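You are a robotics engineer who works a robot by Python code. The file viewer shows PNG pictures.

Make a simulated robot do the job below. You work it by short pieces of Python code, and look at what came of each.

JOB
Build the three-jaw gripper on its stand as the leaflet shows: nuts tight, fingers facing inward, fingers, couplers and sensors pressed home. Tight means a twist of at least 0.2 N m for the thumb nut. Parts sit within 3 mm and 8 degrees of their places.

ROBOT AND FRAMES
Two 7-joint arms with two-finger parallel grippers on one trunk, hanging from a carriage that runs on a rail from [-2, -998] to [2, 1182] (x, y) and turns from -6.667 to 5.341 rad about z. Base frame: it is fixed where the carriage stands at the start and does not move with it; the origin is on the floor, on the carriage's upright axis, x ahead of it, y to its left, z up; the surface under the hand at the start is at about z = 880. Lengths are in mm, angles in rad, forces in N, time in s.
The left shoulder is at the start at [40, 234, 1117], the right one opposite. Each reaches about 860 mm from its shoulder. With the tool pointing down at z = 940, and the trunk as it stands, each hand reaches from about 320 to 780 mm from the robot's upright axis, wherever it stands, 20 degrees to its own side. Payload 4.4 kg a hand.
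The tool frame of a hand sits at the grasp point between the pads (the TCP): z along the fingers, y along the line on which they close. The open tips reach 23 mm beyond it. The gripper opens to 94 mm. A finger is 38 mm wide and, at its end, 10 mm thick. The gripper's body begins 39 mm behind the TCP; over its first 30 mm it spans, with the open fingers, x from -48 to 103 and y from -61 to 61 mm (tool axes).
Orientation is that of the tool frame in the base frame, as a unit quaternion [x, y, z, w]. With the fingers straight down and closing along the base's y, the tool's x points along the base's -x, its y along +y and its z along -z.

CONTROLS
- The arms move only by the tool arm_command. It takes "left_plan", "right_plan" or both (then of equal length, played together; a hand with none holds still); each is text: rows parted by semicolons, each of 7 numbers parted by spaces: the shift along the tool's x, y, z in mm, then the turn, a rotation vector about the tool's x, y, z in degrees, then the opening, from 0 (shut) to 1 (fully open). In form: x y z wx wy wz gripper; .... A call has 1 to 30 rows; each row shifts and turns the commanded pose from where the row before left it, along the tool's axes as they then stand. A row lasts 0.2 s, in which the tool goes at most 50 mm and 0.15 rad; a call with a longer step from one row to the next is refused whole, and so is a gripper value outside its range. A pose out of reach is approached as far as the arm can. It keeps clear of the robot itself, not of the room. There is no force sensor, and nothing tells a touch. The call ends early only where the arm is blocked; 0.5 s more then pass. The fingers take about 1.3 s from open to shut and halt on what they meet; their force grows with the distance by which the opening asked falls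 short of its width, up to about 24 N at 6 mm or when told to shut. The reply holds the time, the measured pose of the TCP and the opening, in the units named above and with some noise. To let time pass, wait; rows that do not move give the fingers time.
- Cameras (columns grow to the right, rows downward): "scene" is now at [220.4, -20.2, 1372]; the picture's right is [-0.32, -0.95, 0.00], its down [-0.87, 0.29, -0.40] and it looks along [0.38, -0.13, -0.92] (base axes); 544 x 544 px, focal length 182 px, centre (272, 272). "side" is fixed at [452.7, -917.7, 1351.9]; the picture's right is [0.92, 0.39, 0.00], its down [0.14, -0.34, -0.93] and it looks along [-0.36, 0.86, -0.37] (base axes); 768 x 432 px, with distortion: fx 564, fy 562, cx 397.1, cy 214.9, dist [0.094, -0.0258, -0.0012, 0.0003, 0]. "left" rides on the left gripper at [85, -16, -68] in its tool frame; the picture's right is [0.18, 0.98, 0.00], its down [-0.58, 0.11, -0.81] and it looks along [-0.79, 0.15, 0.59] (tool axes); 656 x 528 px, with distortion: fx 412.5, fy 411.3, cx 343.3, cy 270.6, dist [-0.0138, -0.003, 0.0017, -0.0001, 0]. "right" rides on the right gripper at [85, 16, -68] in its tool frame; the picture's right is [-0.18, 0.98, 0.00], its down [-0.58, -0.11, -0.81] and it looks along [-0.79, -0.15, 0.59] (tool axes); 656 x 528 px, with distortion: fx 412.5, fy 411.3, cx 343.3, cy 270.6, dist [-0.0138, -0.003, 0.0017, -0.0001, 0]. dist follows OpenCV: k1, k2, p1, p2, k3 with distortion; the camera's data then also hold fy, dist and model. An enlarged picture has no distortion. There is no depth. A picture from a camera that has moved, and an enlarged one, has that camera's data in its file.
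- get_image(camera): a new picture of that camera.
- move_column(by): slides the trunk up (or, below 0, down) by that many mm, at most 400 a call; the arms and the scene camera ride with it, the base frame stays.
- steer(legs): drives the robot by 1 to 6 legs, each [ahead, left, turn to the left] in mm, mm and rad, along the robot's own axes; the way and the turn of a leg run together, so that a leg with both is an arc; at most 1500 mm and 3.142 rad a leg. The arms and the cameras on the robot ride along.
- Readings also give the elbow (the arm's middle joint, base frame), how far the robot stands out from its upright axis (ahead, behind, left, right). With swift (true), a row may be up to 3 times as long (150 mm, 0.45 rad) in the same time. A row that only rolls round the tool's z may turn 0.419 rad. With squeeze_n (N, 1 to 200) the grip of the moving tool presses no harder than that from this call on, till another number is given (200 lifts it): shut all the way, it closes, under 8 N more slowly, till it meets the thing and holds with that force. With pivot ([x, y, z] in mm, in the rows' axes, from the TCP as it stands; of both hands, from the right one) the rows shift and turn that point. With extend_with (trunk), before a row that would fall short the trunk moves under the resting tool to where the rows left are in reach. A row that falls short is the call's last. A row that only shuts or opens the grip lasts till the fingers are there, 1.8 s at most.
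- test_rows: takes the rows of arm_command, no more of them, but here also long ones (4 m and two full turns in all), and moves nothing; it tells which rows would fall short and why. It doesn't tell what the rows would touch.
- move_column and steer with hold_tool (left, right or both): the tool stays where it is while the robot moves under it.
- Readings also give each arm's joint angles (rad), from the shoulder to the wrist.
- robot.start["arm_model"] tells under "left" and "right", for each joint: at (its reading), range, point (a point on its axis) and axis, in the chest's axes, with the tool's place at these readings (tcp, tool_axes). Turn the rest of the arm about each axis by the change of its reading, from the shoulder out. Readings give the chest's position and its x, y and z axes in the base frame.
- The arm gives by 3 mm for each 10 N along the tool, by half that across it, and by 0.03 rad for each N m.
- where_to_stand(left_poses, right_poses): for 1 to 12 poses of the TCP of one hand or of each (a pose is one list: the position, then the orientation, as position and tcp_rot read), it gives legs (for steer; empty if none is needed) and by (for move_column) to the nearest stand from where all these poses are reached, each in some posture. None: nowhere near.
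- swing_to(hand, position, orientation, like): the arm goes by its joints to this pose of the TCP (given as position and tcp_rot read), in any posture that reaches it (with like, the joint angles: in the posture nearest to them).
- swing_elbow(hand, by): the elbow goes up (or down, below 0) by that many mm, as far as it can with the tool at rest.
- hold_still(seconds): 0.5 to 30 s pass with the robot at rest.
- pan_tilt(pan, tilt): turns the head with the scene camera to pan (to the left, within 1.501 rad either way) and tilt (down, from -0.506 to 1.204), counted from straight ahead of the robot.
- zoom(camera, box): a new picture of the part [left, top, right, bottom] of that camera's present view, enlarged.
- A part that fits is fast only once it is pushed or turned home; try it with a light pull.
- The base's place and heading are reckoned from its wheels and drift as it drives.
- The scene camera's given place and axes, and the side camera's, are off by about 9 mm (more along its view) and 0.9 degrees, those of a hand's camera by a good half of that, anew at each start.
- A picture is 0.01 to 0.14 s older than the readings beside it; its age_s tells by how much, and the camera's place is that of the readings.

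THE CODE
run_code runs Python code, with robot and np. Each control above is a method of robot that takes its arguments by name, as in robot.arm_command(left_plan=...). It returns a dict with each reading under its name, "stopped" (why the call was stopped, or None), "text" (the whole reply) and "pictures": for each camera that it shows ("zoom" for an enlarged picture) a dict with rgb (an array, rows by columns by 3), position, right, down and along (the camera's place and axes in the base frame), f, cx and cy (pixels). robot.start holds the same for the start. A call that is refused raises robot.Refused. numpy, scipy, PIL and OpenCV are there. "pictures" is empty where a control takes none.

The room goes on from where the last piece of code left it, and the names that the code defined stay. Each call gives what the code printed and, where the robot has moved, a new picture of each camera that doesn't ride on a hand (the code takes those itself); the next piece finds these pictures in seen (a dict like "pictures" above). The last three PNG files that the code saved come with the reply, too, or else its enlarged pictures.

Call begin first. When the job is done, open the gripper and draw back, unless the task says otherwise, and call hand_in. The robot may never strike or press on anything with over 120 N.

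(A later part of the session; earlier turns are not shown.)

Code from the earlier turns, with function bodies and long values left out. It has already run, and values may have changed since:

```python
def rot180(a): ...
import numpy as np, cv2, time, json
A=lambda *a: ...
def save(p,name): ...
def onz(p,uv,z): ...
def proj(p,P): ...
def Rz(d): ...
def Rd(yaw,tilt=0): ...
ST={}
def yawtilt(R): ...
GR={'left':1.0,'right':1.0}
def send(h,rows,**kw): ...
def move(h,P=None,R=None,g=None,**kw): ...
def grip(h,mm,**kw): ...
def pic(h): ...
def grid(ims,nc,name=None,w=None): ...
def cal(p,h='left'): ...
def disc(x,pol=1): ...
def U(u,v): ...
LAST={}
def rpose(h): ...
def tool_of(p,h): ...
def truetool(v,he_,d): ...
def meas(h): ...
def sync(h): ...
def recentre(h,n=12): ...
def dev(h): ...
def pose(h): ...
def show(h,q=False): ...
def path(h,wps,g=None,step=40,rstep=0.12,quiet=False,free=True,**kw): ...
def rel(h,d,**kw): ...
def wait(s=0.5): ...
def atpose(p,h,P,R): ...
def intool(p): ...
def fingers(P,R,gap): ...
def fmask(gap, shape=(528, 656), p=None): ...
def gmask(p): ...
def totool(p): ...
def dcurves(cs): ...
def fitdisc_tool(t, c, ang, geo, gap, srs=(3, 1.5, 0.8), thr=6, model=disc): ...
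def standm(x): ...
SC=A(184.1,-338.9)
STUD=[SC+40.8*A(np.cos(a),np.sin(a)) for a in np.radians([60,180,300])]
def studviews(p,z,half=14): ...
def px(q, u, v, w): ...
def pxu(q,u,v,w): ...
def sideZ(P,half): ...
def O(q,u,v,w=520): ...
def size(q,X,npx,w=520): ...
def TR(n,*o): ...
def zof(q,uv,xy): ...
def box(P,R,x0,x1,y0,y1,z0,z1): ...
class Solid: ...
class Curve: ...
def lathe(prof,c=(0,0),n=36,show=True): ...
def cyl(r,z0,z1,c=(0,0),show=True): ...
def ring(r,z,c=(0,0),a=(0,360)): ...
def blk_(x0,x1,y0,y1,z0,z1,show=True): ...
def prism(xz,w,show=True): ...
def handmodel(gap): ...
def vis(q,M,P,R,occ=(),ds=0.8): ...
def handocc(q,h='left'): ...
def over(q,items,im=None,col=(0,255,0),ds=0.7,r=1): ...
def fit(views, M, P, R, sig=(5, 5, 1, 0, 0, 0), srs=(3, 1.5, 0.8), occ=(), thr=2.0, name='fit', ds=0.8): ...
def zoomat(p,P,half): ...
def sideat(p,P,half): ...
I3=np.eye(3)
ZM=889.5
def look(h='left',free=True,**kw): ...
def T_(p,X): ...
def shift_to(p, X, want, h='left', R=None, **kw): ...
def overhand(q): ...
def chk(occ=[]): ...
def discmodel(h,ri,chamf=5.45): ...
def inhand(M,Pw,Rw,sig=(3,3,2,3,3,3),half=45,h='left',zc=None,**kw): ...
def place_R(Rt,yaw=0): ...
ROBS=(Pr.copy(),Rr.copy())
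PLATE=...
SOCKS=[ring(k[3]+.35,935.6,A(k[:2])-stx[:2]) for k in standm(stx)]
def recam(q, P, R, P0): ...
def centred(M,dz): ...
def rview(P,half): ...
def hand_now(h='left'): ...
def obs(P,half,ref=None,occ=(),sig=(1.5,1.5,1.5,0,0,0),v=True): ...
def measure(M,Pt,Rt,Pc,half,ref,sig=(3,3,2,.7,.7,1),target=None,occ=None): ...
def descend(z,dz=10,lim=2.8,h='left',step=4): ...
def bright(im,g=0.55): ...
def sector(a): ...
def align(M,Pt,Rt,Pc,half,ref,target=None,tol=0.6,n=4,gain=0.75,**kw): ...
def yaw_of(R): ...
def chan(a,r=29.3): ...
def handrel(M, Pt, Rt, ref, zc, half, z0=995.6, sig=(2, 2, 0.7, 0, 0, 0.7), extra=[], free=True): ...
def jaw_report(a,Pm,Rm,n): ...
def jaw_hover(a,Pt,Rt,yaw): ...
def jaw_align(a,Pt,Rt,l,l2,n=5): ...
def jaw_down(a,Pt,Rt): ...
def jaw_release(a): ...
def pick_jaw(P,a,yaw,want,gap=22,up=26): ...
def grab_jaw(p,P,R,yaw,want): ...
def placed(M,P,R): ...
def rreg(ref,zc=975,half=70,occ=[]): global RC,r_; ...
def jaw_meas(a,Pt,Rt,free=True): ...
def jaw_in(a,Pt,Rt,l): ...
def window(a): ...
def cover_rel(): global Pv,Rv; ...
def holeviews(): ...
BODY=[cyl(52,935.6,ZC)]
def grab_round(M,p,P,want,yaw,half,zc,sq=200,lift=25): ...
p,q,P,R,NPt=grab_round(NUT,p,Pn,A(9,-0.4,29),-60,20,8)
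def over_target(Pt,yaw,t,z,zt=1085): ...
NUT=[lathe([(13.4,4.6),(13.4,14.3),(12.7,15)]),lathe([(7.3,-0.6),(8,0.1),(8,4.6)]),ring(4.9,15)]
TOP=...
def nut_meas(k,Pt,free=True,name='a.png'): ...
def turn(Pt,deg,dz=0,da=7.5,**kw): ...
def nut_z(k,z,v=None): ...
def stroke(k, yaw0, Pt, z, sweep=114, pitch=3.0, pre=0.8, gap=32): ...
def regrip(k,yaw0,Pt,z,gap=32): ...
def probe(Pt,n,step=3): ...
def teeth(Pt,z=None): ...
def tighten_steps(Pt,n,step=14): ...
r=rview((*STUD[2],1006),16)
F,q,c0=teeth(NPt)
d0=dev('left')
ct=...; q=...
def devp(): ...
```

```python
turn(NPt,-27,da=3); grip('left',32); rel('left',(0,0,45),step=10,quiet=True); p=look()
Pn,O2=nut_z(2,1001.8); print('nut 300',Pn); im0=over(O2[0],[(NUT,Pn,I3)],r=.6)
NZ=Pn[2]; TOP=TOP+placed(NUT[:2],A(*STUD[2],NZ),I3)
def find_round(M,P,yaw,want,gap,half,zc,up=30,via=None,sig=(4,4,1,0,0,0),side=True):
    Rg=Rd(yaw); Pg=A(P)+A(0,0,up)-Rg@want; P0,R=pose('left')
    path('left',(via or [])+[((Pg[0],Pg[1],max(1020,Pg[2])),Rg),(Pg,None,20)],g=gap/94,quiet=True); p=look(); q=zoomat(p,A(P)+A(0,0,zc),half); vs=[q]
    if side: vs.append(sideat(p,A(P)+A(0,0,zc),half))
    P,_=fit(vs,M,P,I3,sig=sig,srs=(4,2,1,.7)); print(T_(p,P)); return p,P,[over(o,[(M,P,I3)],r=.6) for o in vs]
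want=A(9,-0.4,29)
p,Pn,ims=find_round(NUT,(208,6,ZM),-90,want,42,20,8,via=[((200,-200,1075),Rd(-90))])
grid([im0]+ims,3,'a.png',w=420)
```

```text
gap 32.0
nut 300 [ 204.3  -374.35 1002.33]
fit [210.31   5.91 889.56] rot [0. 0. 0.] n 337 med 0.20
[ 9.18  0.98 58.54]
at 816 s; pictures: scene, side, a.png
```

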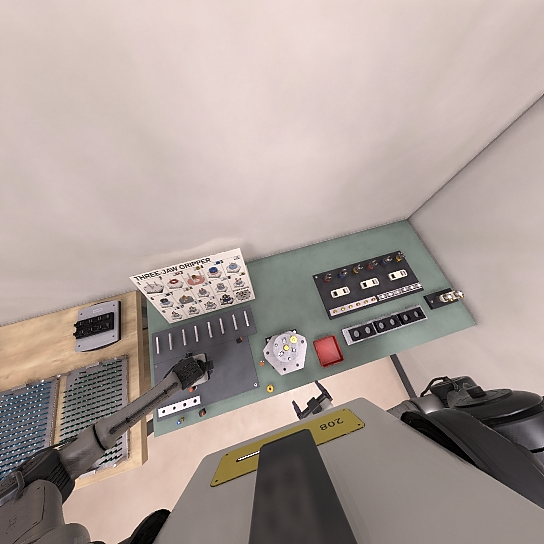

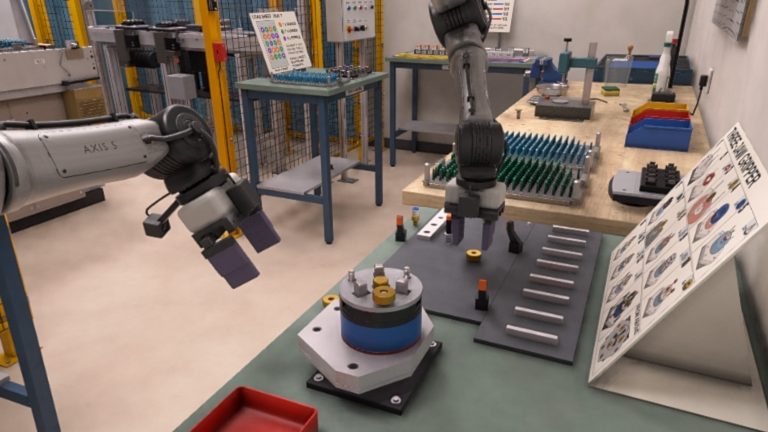

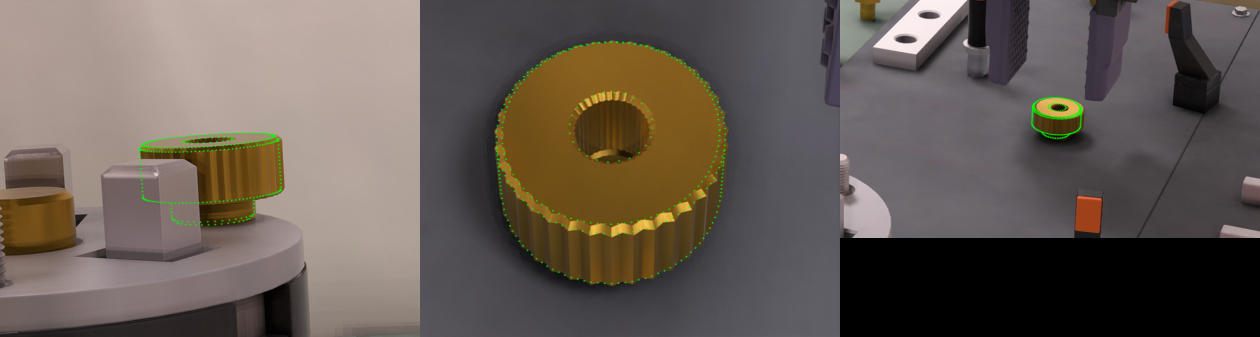

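```python
p,q,P,R,NPt=grab_round(NUT,p,Pn,want,-90,20,8); print(NPt)
def nut_align(k,Pt,n=4):
    t=STUD[k]
    for i in range(n+1):
        Pm,Po=nut_meas(k,Pt); e=0.5*(Pm[:2]+Po[:2])-t
        if np.linalg.norm(e)<0.7 or i==n: return np.linalg.norm(e)<1.2,Po
        if np.linalg.norm(e)>5: return False,Po
        rel('left',(*(-0.75*e),0),quiet=True)
assert 24<ST['left_finger_gap']<28
over_target(NPt,-123,STUD[1],1021)
ok,Po=nut_align(1,NPt)
if ok:
    descend(pose('left')[0][2]-18,dz=2.5,step=1,lim=1.8); Pm,Po=nut_meas(1,NPt,free=False)
```

```text
l [210.53  -3.04 918.64] yaw -90.0 dev [-0.7  0.3  0.9 -0.   2.8 -2.8] gap 41.9  
fit [210.06   6.14 889.76] rot [0. 0. 0.] n 401 med 0.12
in tool [ 9.92 -0.21 29.21]
gap 25.3
l [210.38  -3.62 943.91] yaw -90.1 dev [-1.2  0.9  0.8  0.2  1.4 -1.9] gap 25.3  
fit [208.96   6.84 915.29] rot [-0.04 -0.05  0.  ] n 308 med 0.12
in tool [ 9.91 -0.47 29.31]
[ 9.92 -0.4  29.25]
l [ 138.23 -347.44 1050.25] yaw -123.0 dev [-0.8 -0.1 -0.   1.  -1.8 -0.5] gap 25.3  
l [ 137.65 -347.99 1050.03] yaw -123.1 dev [-0.4 -0.4 -0.1  1.5 -0.7 -1. ] gap 25.3 [ 0.32  0.14 -1.6   1.91  0.32 -1.75 -0.49] 
offset [-1.06 -1.  ] z 1018.8 rot [   0.17    0.16 -123.03] by readings [-0.81  0.01] 1020.7
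hand offset [-0.71 -0.11] z 1020.3
offset [ 0.99 -0.13] z 1018.5 rot [   0.17    0.18 -123.03] by readings [ 1.39 -0.09] 1020.2
hand offset [0.51 0.26] z 1019.9
offset [-1.35 -0.14] z 1018.4 rot [   0.16    0.21 -123.03] by readings [-1.31  0.81] 1019.5
hand offset [-0.43  0.66] z 1019.8
offset [-0.67 -0.49] z 1019.4 rot [   0.21    0.15 -123.03] by readings [-0.71  0.11] 1020.8
hand offset [0.51 0.17] z 1020.4
contact at cmd 1034.7 [-0.2  0.2  2.8  2.4  2.1  0. ]
offset [-0.23  0.37] z 1006.8 rot [   0.15    0.42 -123.03] by readings [-0.26  1.42] 1008.3
hand offset [-0.18  0.63] z 1008.2
at 838 s; pictures: scene, side, a.png
```

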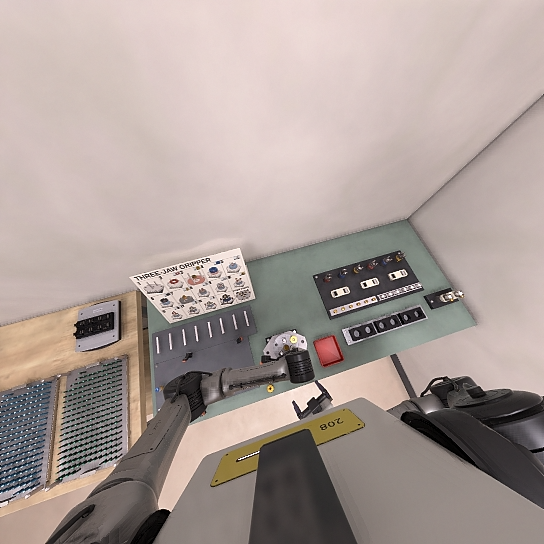

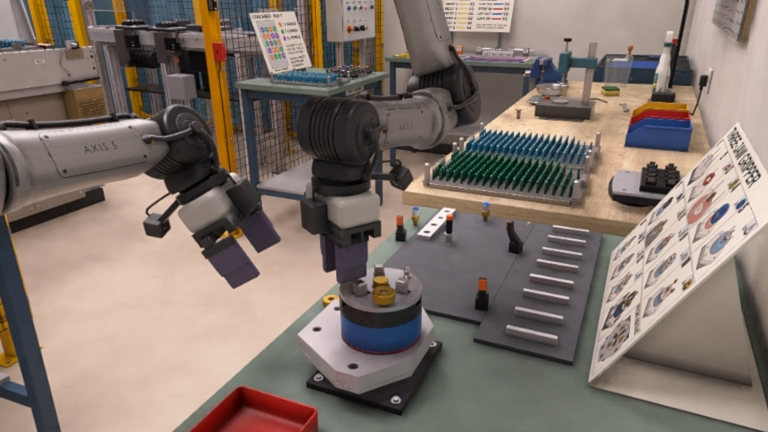

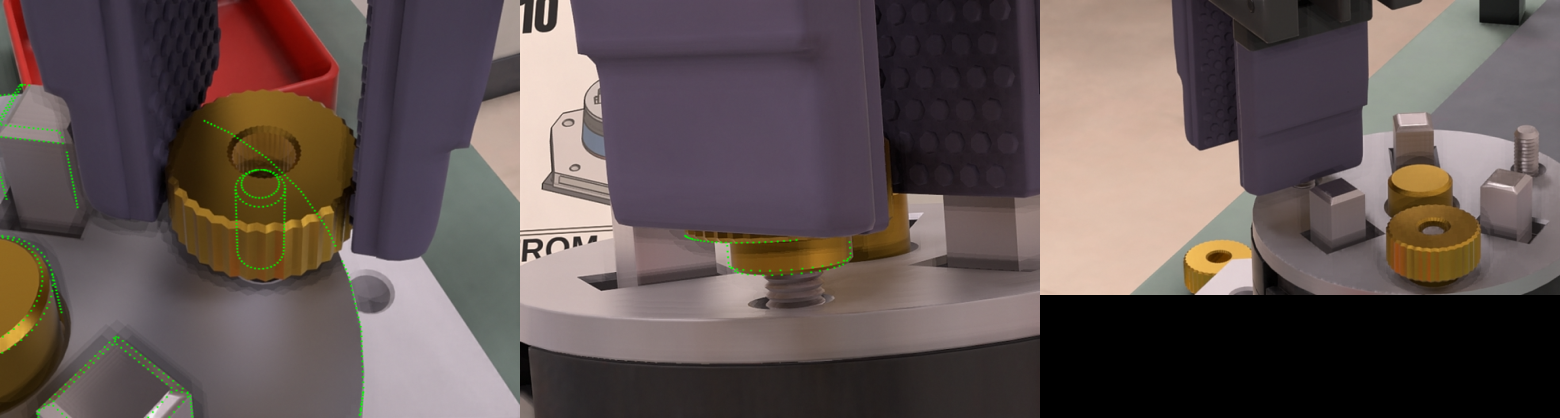

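```python
def screw(k,yaw0,Pt,z,n,first=False,sweep=114):
    for i in range(n):
        if not(first and i==0):
            import io,contextlib
            with contextlib.redirect_stdout(io.StringIO()): regrip(k,yaw0,Pt,z+0.4)
        g=ST['left_finger_gap']; assert 24<g<28,g
        turn(Pt,-sweep,dz=-0.4); z=max(NZ,z-0.4); d=dev('left')
        assert np.abs(d[:3]).max()<4.5,d
        if i%4==3 or i==n-1:
            try: P1,O2=nut_z(k,z); print(i,'expected %.2f seen %.2f'%(z,P1[2]),'dev',d.round(1))
            except ValueError: print(i,'hidden',d.round(1))
    return z
z=screw(1,-123,NPt,1007.0,12,first=True)
r=rview((*STUD[1],1006),16); save(rot180(r['rgb'])[::2,::2],'a.png')
```

```text
3 expected 1005.40 seen 1005.88 dev [ 0.3  0.6  0.2  0.8 -2.7  0.5]
7 expected 1003.80 seen 1004.31 dev [ 0.5 -0.2 -0.3  7.2  0.7  0.5]
11 expected 1002.33 seen 1002.72 dev [ 0.7  1.1  0.9  3.5 -1.9  2.2]
at 959 s; pictures: scene, side, a.png
```

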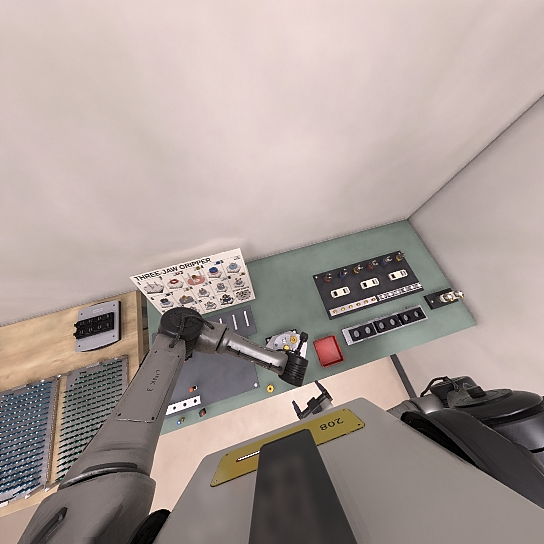

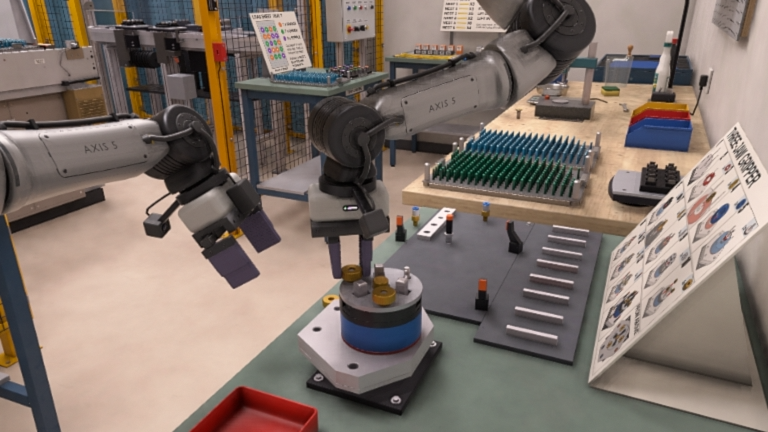

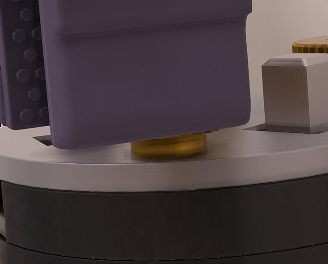

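```python
def tighten_steps(Pt,n,step=14):
    F,q,ct=teeth(Pt); ph=np.angle(F[36]); S=[];L=[];G=[]
    for i in range(n):
        turn(Pt,-step,da=5); wait(); F,q,ct=teeth(Pt); d=(np.angle(F[36])-ph+np.pi)%(2*np.pi)-np.pi; ph=np.angle(F[36]); S.append((-np.degrees(d)/36+2.5)%10-2.5); L.append(dev('left')[5]); G.append(ST['left_finger_gap'])
    S=A(S); print('slip',S.round(1),'lag',A(L).round(0),'gap',A(G),'amp %.2f'%abs(F[36]),'nut',ct.round(1)); return ((S>2.3)&(S<5.7)).sum(),q
def finish(k,yaw0,Pt,n=4):
    for j in range(n):
        regrip(k,yaw0,Pt,NZ); c,q=tighten_steps(Pt,8)
        if c>=6: return True,q
    return False,q
ok,q=finish(1,-123,NPt); print(ok); save(rot180(q['rgb'])[::2,::2],'a.png')
```

```text
gap 31.1
gap 25.9
slip [-0.1 -0.1  0.3 -0.2 -0.1  0.3  0.1  2.1] lag [2. 3. 6. 6. 2. 5. 6. 7.] gap [25.9 25.9 25.9 25.9 25.9 25.9 25.9 25.8] amp 0.05 nut [ 9.7 -0.4 28.6]
gap 31.9
gap 26.2
slip [2.2 1.7 0.9 2.  3.  3.7 4.  2.6] lag [ 3.  1.  8.  3.  9.  1. -0.  6.] gap [25.4 25.4 25.4 25.9 25.3 26.2 25.4 26. ] amp 0.03 nut [ 9.5 -0.5 29. ]
gap 31.9
gap 26.3
slip [3.7 0.4 4.  3.5 3.5 3.5 4.2 2.2] lag [ 2.  5.  1.  2.  5.  8.  0. 10.] gap [25.4 25.7 25.4 26.  25.9 25.9 26.  25.3] amp 0.05 nut [ 8.6 -0.4 28.1]
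True
at 1016 s; pictures: scene, side, a.png
```

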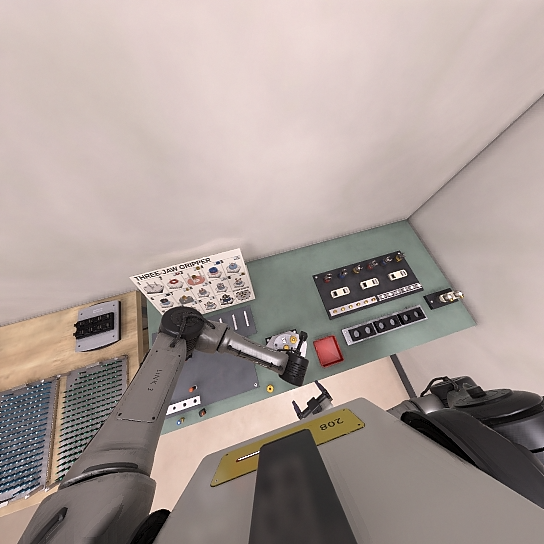

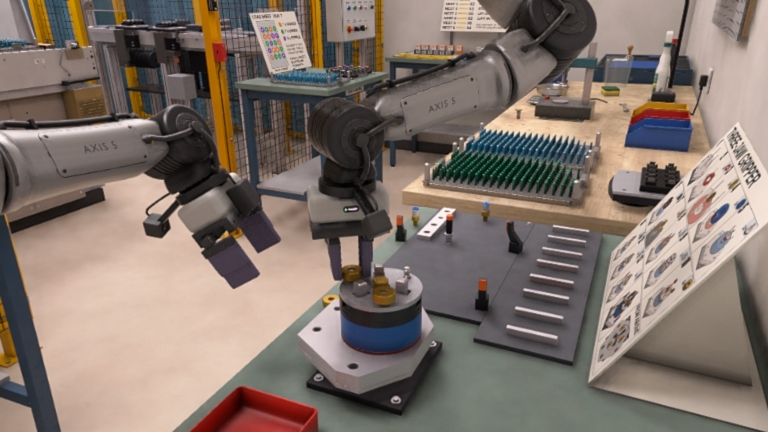

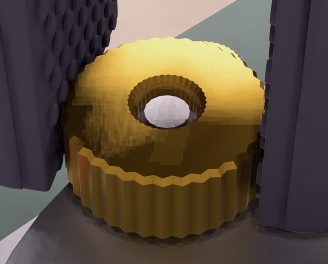

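```python
grip('left',32); rel('left',(0,0,45),step=10,quiet=True); look()
Pn,O2=nut_z(1,1002.2); print('nut 180',Pn); TOP=TOP+placed(NUT[:2],A(*STUD[1],NZ),I3); im0=over(O2[0],[(NUT,Pn,I3)],r=.6)
move('right',ROBS[0]+A(-50,-90,0),ROBS[1])
want=A(-9.4,-0.4,29)
p,Pn,ims=find_round(NUT,(41,-245,881.5),-90,want,42,22,8,via=[((130,-300,1080),Rd(-160)),((60,-240,1060),Rd(-90))],side=False)
grid([im0]+ims,2,'a.png',w=420)
```

```text
gap 31.6
nut 180 [ 143.27 -338.77 1002.36]
r [ -43.41 -453.23 1031.61] yaw 20.0 dev [-1.7 -1.9 -2.1  0.4 -2.3  0.5] gap 94.0  
fit [  40.3  -245.91  881.57] rot [0. 0. 0.] n 118 med 0.35
[-9.69 -3.41 59.89]
at 1026 s; pictures: scene, side, a.png
```

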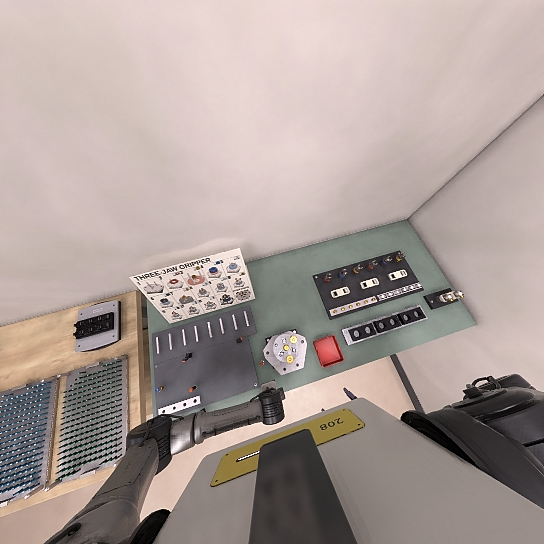

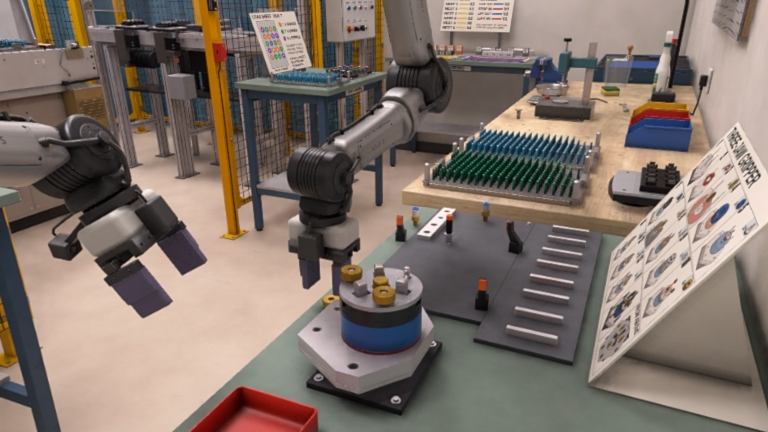

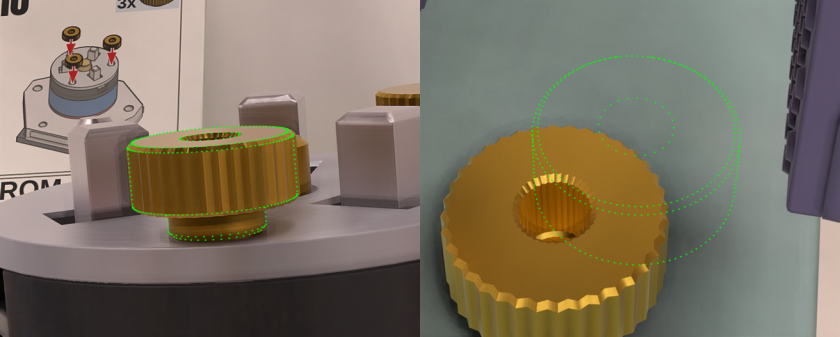

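```python
q=zoomat(p,(41,-245,889.5),22); g0=onz(q,px(q,135,208,420),896.6); print(g0)
p,Pn,ims=find_round(NUT,(g0[0],g0[1],881.6),-90,want,42,22,8,side=False,via=None) if False else (p,None,None)
q=zoomat(p,g0,22); Pn,_=fit([q],NUT,(g0[0],g0[1],881.6),I3,sig=(3,3,.7,0,0,0),srs=(2,1,.7)); im0=over(q,[(NUT,Pn,I3)],r=.6)
shift_to(p,Pn+A(0,0,25),want,step=10); p=look(); q=zoomat(p,g0,22); Pn,_=fit([q],NUT,Pn,I3,sig=(2,2,.7,0,0,0),srs=(2,1,.7))
p,q,P,R,NPt=grab_round(NUT,p,Pn,want,-90,20,8); print(NPt)
grid([im0,over(q,[(NUT,P,R)],r=.6)],2,'a.png',w=400)
```

```text
[  47.77 -231.35  896.6 ]
fit [  47.83 -231.38  881.72] rot [0. 0. 0.] n 213 med 0.16
l [  47.35 -221.74  935.35] yaw -90.1 dev [ 0.9  1.8 -0.5  1.6  1.4 -2.5] gap 41.5  
fit [  47.11 -230.4   881.61] rot [0. 0. 0.] n 214 med 0.13
l [  47.47 -221.16  910.68] yaw -90.0 dev [-0.2 -0.   1.2 -0.   2.8 -5.7] gap 41.5  
fit [  47.17 -230.45  881.72] rot [0. 0. 0.] n 387 med 0.11
in tool [-9.05  0.05 30.43]
l [  47.73 -221.08  910.45] yaw -90.1 dev [-0.4  2.1 -1.2  1.5  1.8 -2.2] gap 41.5  
fit [  46.95 -229.59  881.58] rot [0. 0. 0.] n 387 med 0.11
in tool [-9.59 -0.36 27.94]
gap 26.2
l [  47.49 -220.31  934.74] yaw -90.2 dev [-0.8  0.   0.3  1.6 -0.3  5.8] gap 26.2  
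fit [  46.01 -230.3   907.21] rot [ 0.05 -0.02  0.  ] n 280 med 0.10
in tool [-9.72 -0.57 28.04]
[-9.64 -0.4  27.98]
at 1033 s; pictures: scene, side, a.png
```

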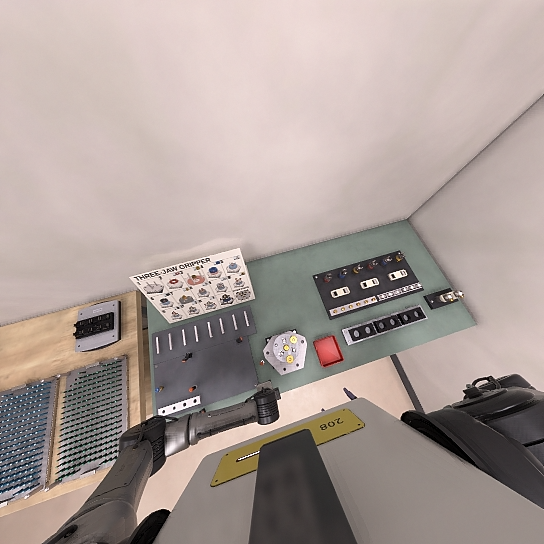

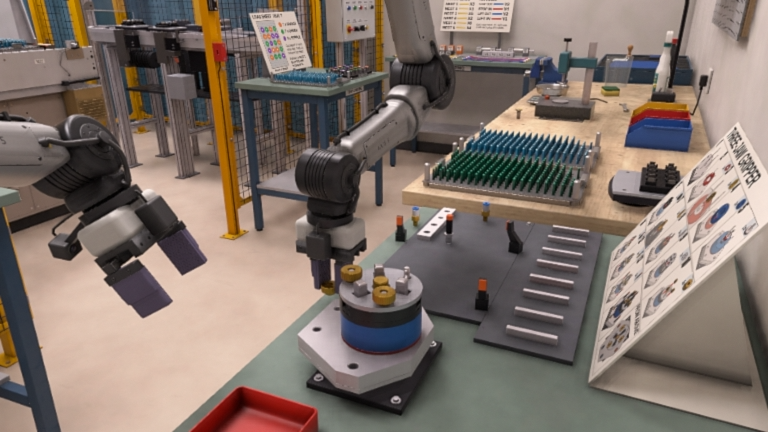

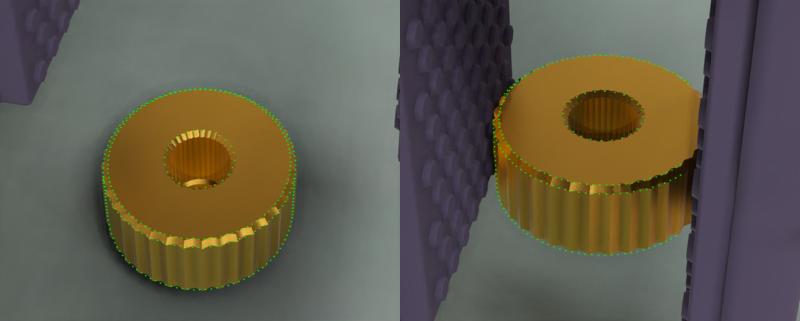

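```python
P=pose('left')[0]; move('left',(P[0],P[1],1075))
over_target(NPt,-63,STUD[0],1021)
move('right',*ROBS); FULL=PLATE+SOCKS+BODY+TOP[3:6]+TOP[9:]; qq=rreg(FULL)
ok,Po=nut_align(0,NPt)
if ok:
    descend(pose('left')[0][2]-18,dz=2.5,step=1,lim=1.8); Pm,Po=nut_meas(0,NPt,free=False)
```

```text
l [  46.67 -220.62 1075.  ] yaw -90.0 dev [-1.4  0.1 -2.6 -2.2 -2.   1.2] gap 26.2  
l [ 200.48 -294.79 1048.98] yaw -63.0 dev [-1.3  0.7  0.8  1.   1.7  5.7] gap 26.2  
l [ 199.65 -294.44 1049.59] yaw -62.9 dev [-0.6  0.2  0.4  0.7  1.   3.2] gap 26.2 [ 0.21  0.26 -1.31  1.96  0.28 -1.76  0.27] 
r [   6.59 -363.23 1031.61] yaw 20.0 dev [ 0.8 -2.7  0.5 -1.5 -2.6  0. ] gap 94.0  
rreg [ 186.17 -338.27  969.34] rot [ 0.1  -0.07  0.01] n 913 med 0.21
offset [-0.79  0.55] z 1019.8 rot [  0.03   0.06 -62.67] by readings [-0.98  0.44] 1022.3
hand offset [-1.52  1.62] z 1021.5
offset [ 0.93 -1.14] z 1020.3 rot [ -0.02   0.1  -62.67] by readings [-0.28 -1.76] 1021.3
hand offset [ 0.66 -0.46] z 1021.2
offset [ 0.06 -0.56] z 1020.0 rot [  0.05   0.09 -62.67] by readings [ 0.12 -0.06] 1021.5
hand offset [-0.47  0.03] z 1021.3
contact at cmd 1034.3 [ 0.7 -0.3  3.   2.9  1.2  1.2]
offset [ 0.79 -1.43] z 1008.2 rot [  0.06   0.24 -62.67] by readings [ 0.68 -0.13] 1009.5
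hand offset [-0.41  1.06] z 1008.8
at 1051 s; pictures: scene, side, a.png
```

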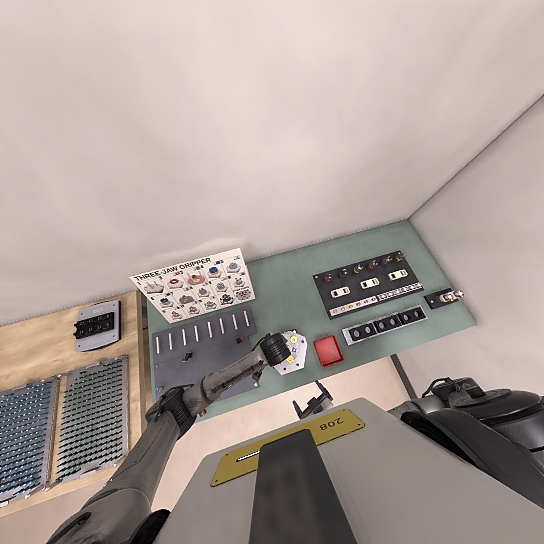

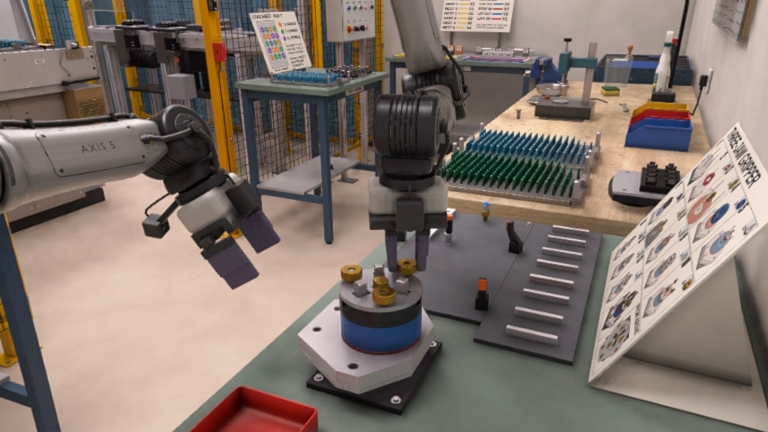

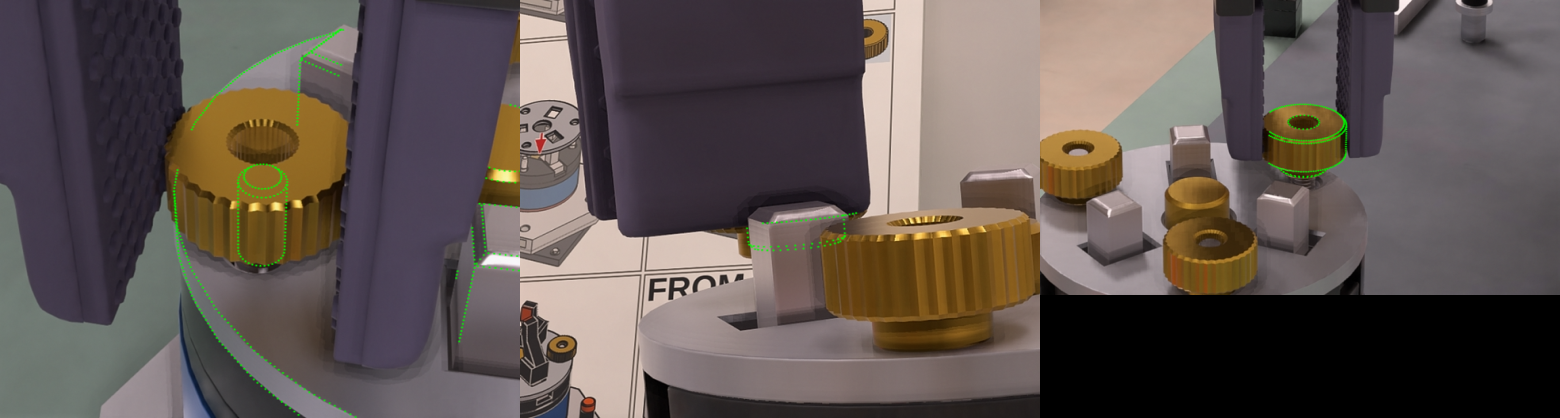

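```python
NPt=A(-9.6,-0.4,28.6)
z=screw(0,-63,NPt,1007.3,13,first=True)
r=sideZ((*STUD[0],1006),16); save(r['rgb'][::2,::2],'a.png')
```

```text
3 expected 1005.70 seen 1005.84 dev [ 1.7  0.6  0.9 -1.8 -6.   7.6]
7 expected 1004.10 seen 1004.30 dev [ 0.5  1.3 -0.3 -4.   1.9  1.6]
11 expected 1002.50 seen 1002.70 dev [ 0.9 -0.4 -0.5  4.2 -5.9  3.6]
12 expected 1002.33 seen 1002.44 dev [-0.   1.5  0.2  4.1 -3.9  7.6]
at 1183 s; pictures: scene, side, a.png
```

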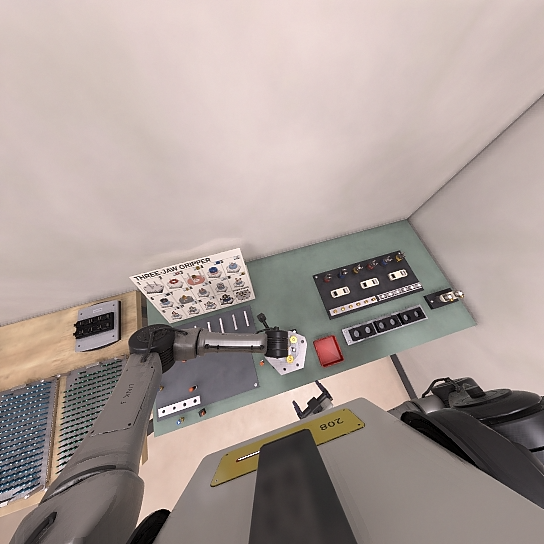

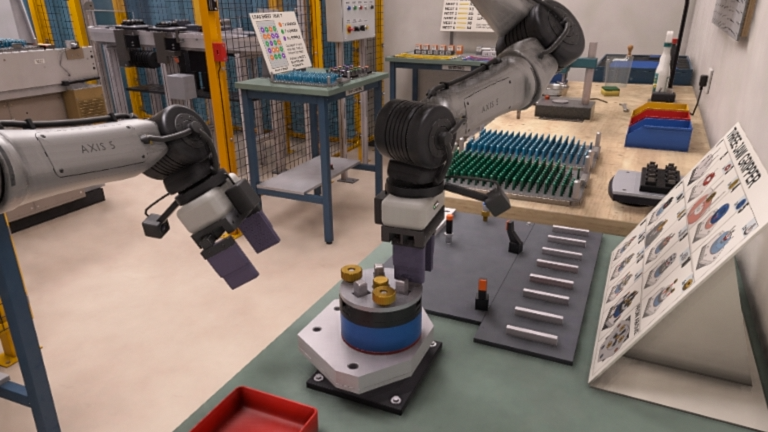

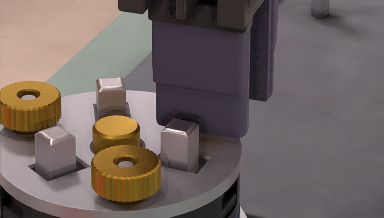

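```python
ok,q=finish(0,-63,NPt); print(ok); save(rot180(q['rgb'])[::2,::2],'a.png')
```

```text
gap 32.4
gap 25.7
slip [2.  3.2 0.7 0.7 5.2 1.9 3.7 3. ] lag [4. 6. 6. 5. 8. 4. 3. 7.] gap [25.8 25.8 25.6 25.2 25.7 25.7 25.5 25.8] amp 0.15 nut [-9.4 -0.3 28.4]
gap 32.1
gap 25.4
slip [3.3 3.3 3.  2.5 5.6 3.3 2.8 3.2] lag [-1. -1.  1. -4.  1.  0. -2. -0.] gap [26.  25.9 25.7 26.  25.5 25.9 25.6 26.1] amp 0.15 nut [-10.7  -0.3  27.9]
True
at 1222 s; pictures: scene, side, a.png
```

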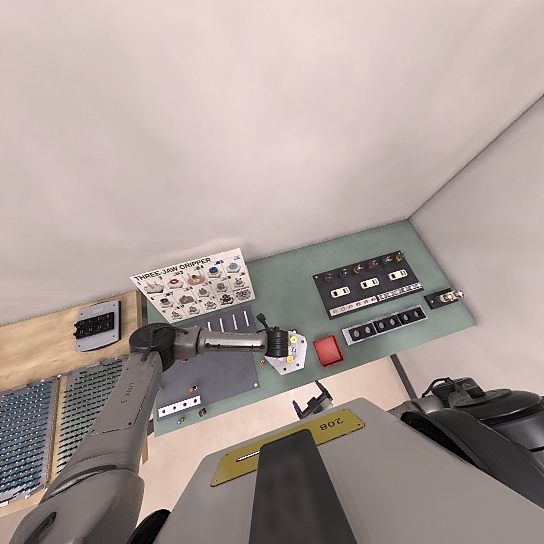

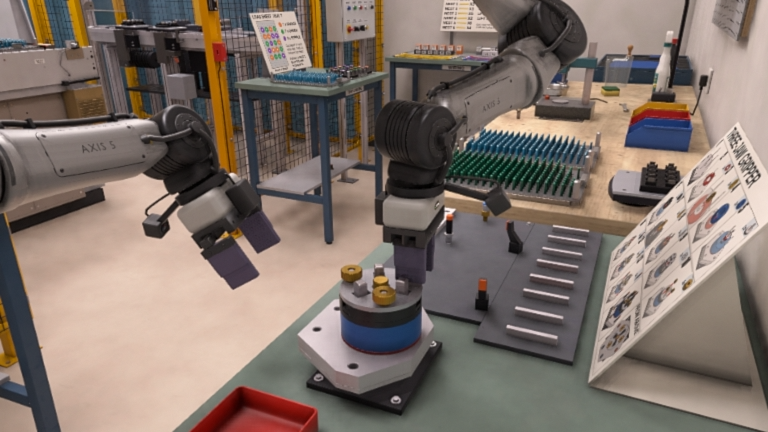

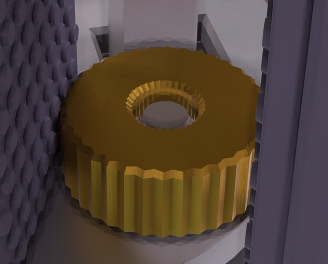

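```python
def scan(Pt,n=16,step=2):
    L=[];G=[]
    for i in range(n):
        turn(Pt,-step); wait(); LAST['left']=(ST['time'],pic('left')); L.append(dev('left')[5]); G.append(ST['left_finger_gap'])
    return A(L),A(G)
regrip(0,-100,NPt,NZ); turn(NPt,-6); Ls,Gs=scan(NPt)
grip('left',32); turn(NPt,38); turn(NPt,-6); Lo,Go=scan(NPt)
print('shut',Ls.round(1),'\ngap ',Gs,'\nopen',Lo.round(1),'\nmean diff %.1f mrad, top-quarter %.1f'%(Ls.mean()-Lo.mean(),np.sort(Ls)[-4:].mean()-Lo.mean()))
```

```text
gap 32.0
gap 25.5
gap 31.2
shut [-0.2  4.5  1.3  3.3  4.  -1.1  1.8  5.7 -3.4 -1.2  0.6 -1.5  1.2 -0.4  4.9 -0.3] 
gap  [25.8 25.9 26.  25.7 26.  26.1 26.1 26.  25.9 25.8 25.6 25.4 25.4 25.4 25.5 25.5] 
open [-2.1 -2.2 -3.4 -3.2 -3.2 -4.3 -2.7 -2.7 -3.3 -3.3 -4.4 -0.9 -0.9 -0.5 -0.8 -1.2] 
mean diff 3.6 mrad, top-quarter 7.2
at 1263 s; pictures: scene, side
```

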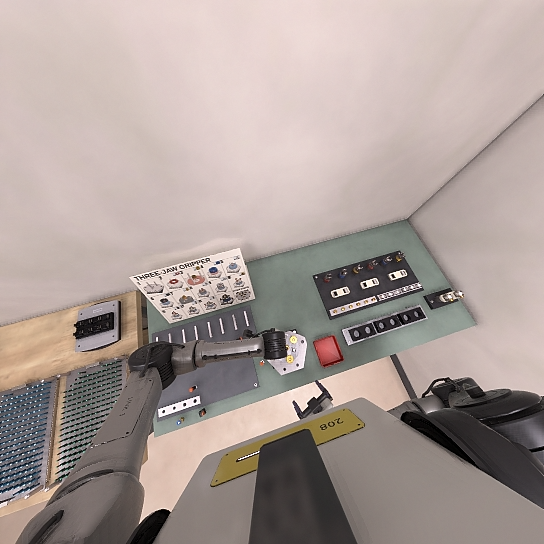

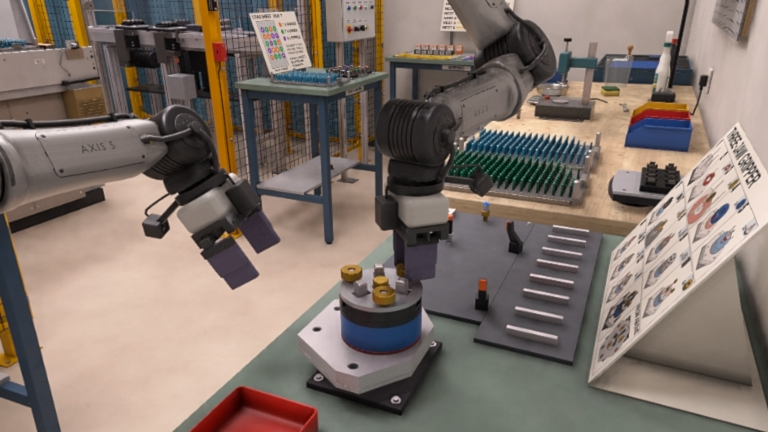

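```python
import io,contextlib
def wphase(Pt):
    wait(); F,q,ct=teeth(Pt); y=yawtilt(q['tool'][1])[0]; return y-np.degrees(np.angle(F[36]))/36,abs(F[36])
def fastturn(Pt,deg,da):
    P,R=pose('left'); c=P+R@Pt; n=int(np.ceil(abs(deg)/da)); w=[(c-(R2:=Rz(deg*i/n)@R)@Pt,R2) for i in range(1,n+1)]
    return path('left',w,rstep=0.44,free=False,quiet=True,swift=True)
def final(k,yaw0,Pt,n=4,da=16):
    last=None; out=[]
    for j in range(n+1):
        with contextlib.redirect_stdout(io.StringIO()): regrip(k,yaw0,Pt,NZ)
        a,amp=wphase(Pt)
        if last is not None: out.append((last-a+2.5)%10-2.5)
        last=a
        if j==n or (len(out)>=2 and abs(out[-1])<0.6 and abs(out[-2])<0.9): break
        fastturn(Pt,-96,da); d=dev('left'); assert np.abs(d[:3]).max()<4.5,d
    print('nut',k,'gain per stroke (deg, mod 10)',A(out).round(1),'amp %.2f'%amp)
    grip('left',32); rel('left',(0,0,30),step=10,quiet=True)
final(0,-72,NPt,n=5)
save(np.zeros((8,8,3),np.uint8),'n.png')
```

```text
nut 0 gain per stroke (deg, mod 10) [ 2.   0.8 -0.1] amp 0.15
gap 31.6
at 1298 s; pictures: scene, side, n.png
```

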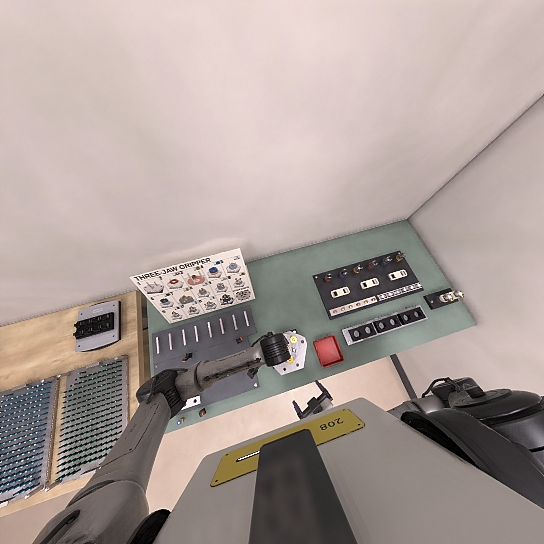

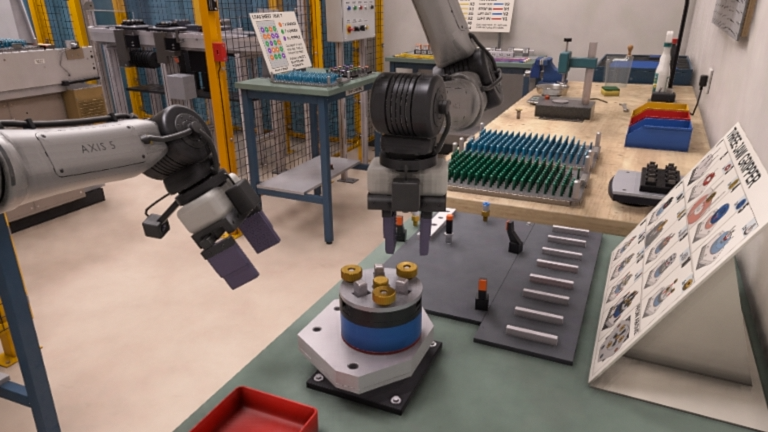

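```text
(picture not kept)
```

```python
NPi=A(9.4,-0.4,28.6)
for k,y0 in((2,-12),(1,-132)):
    Rg=Rd(y0); Pg=A(*STUD[k],NZ+30)-Rg@NPi; move('left',Pg,Rg,step=20); look()
    Pg=A(*STUD[k],NZ+13)-Rg@NPi; move('left',Pg,Rg,step=8,quiet=True)
    final(k,y0,NPi,n=5)
move('left',(184,-320,1085),Rd(-100,20),g=1); p=look(); q=zoomat(p,(*SC,1008),55); O2=obs((*SC,1005),45,TOP)
grid([over(o,[]) for o in [q]+O2],3,'a.png',w=520)
```

```text
l [ 213.78 -375.8  1060.93] yaw -12.0 dev [1.2 1.  0.7 2.2 1.8 3.1] gap 31.6  
nut 2 gain per stroke (deg, mod 10) [0.6 0.5] amp 0.16
gap 31.5
l [ 137.31 -346.15 1060.93] yaw -132.0 dev [ 0.3 -0.1  0.3  2.6 -1.  -1.7] gap 31.5  
nut 1 gain per stroke (deg, mod 10) [4.5 2.2 3.6 0.6 1.1] amp 0.19
gap 32.2
l [ 184. -320. 1085.] yaw -100.0 dev [-0.2  0.7  0.2  1.9 -1.6  3.1] gap 93.8  
reg right [ 0.12 -0.47  0.19]
reg side [0.23 0.26 0.37]
at 1384 s; pictures: scene, side, a.png
```

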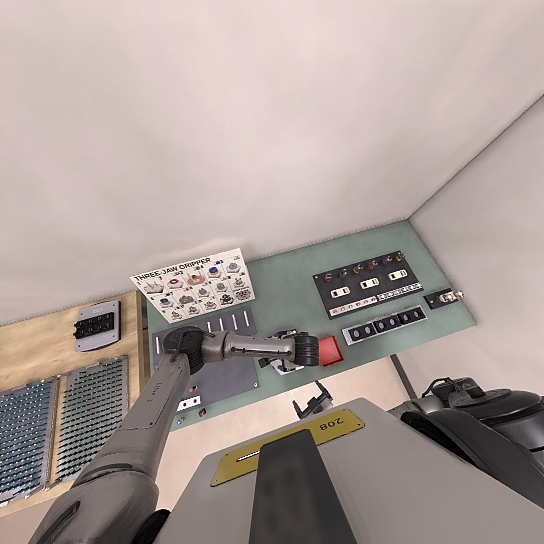

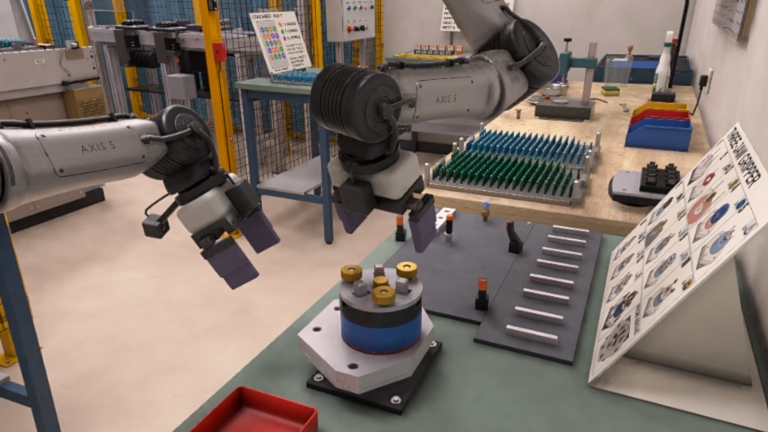

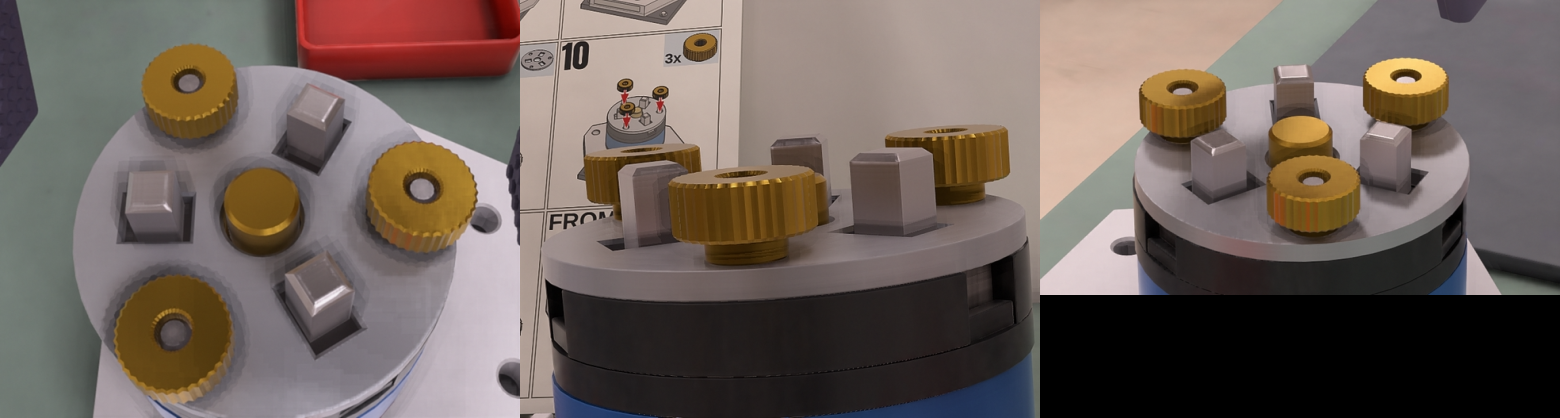

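```python
k,y0=1,-132
Rg=Rd(y0); move('left',A(*STUD[k],NZ+35)-Rg@NPi,Rg,g=32/94,step=20); wait(1); look(); move('left',A(*STUD[k],NZ+13)-Rg@NPi,Rg,step=8,quiet=True)
final(k,y0,NPi,n=4)
TOP=TOP+placed(NUT[:2],A(*STUD[0],NZ),I3)
F2=A(269,-150,ZM)
path('left',[((160,-320,1080),None),((230,-200,1060),Rd(-60)),((235,-160,985),Rd(10))],g=1); p1=look(); q1=zoomat(p1,F2+A(0,-8,28),38)
move('left',(265,-115,1000),Rd(-90)); p2=look(); q2=zoomat(p2,F2+A(0,-8,28),38); s=sideat(p2,F2+A(0,-8,28),35)
grid([bright(over(o,[]),.6) for o in (q1,q2,s)],3,'a.png',w=540)
```

```text
l [ 137.31 -346.15 1065.93] yaw -132.0 dev [-0.2  0.4  0.2  0.   0.   0.9] gap 31.4  
nut 1 gain per stroke (deg, mod 10) [1.  0.6 0.4] amp 0.13
gap 31.6
l [ 235. -160.  985.] yaw 10.0 dev [ 0.   0.5  0.2 -4.  -0.3  1.7] gap 93.5  
l [ 265. -115. 1000.] yaw -90.0 dev [ 0.9  0.9  0.6  0.  -2.8 -2.8] gap 93.5
at 1428 s; pictures: scene, side, a.png
```

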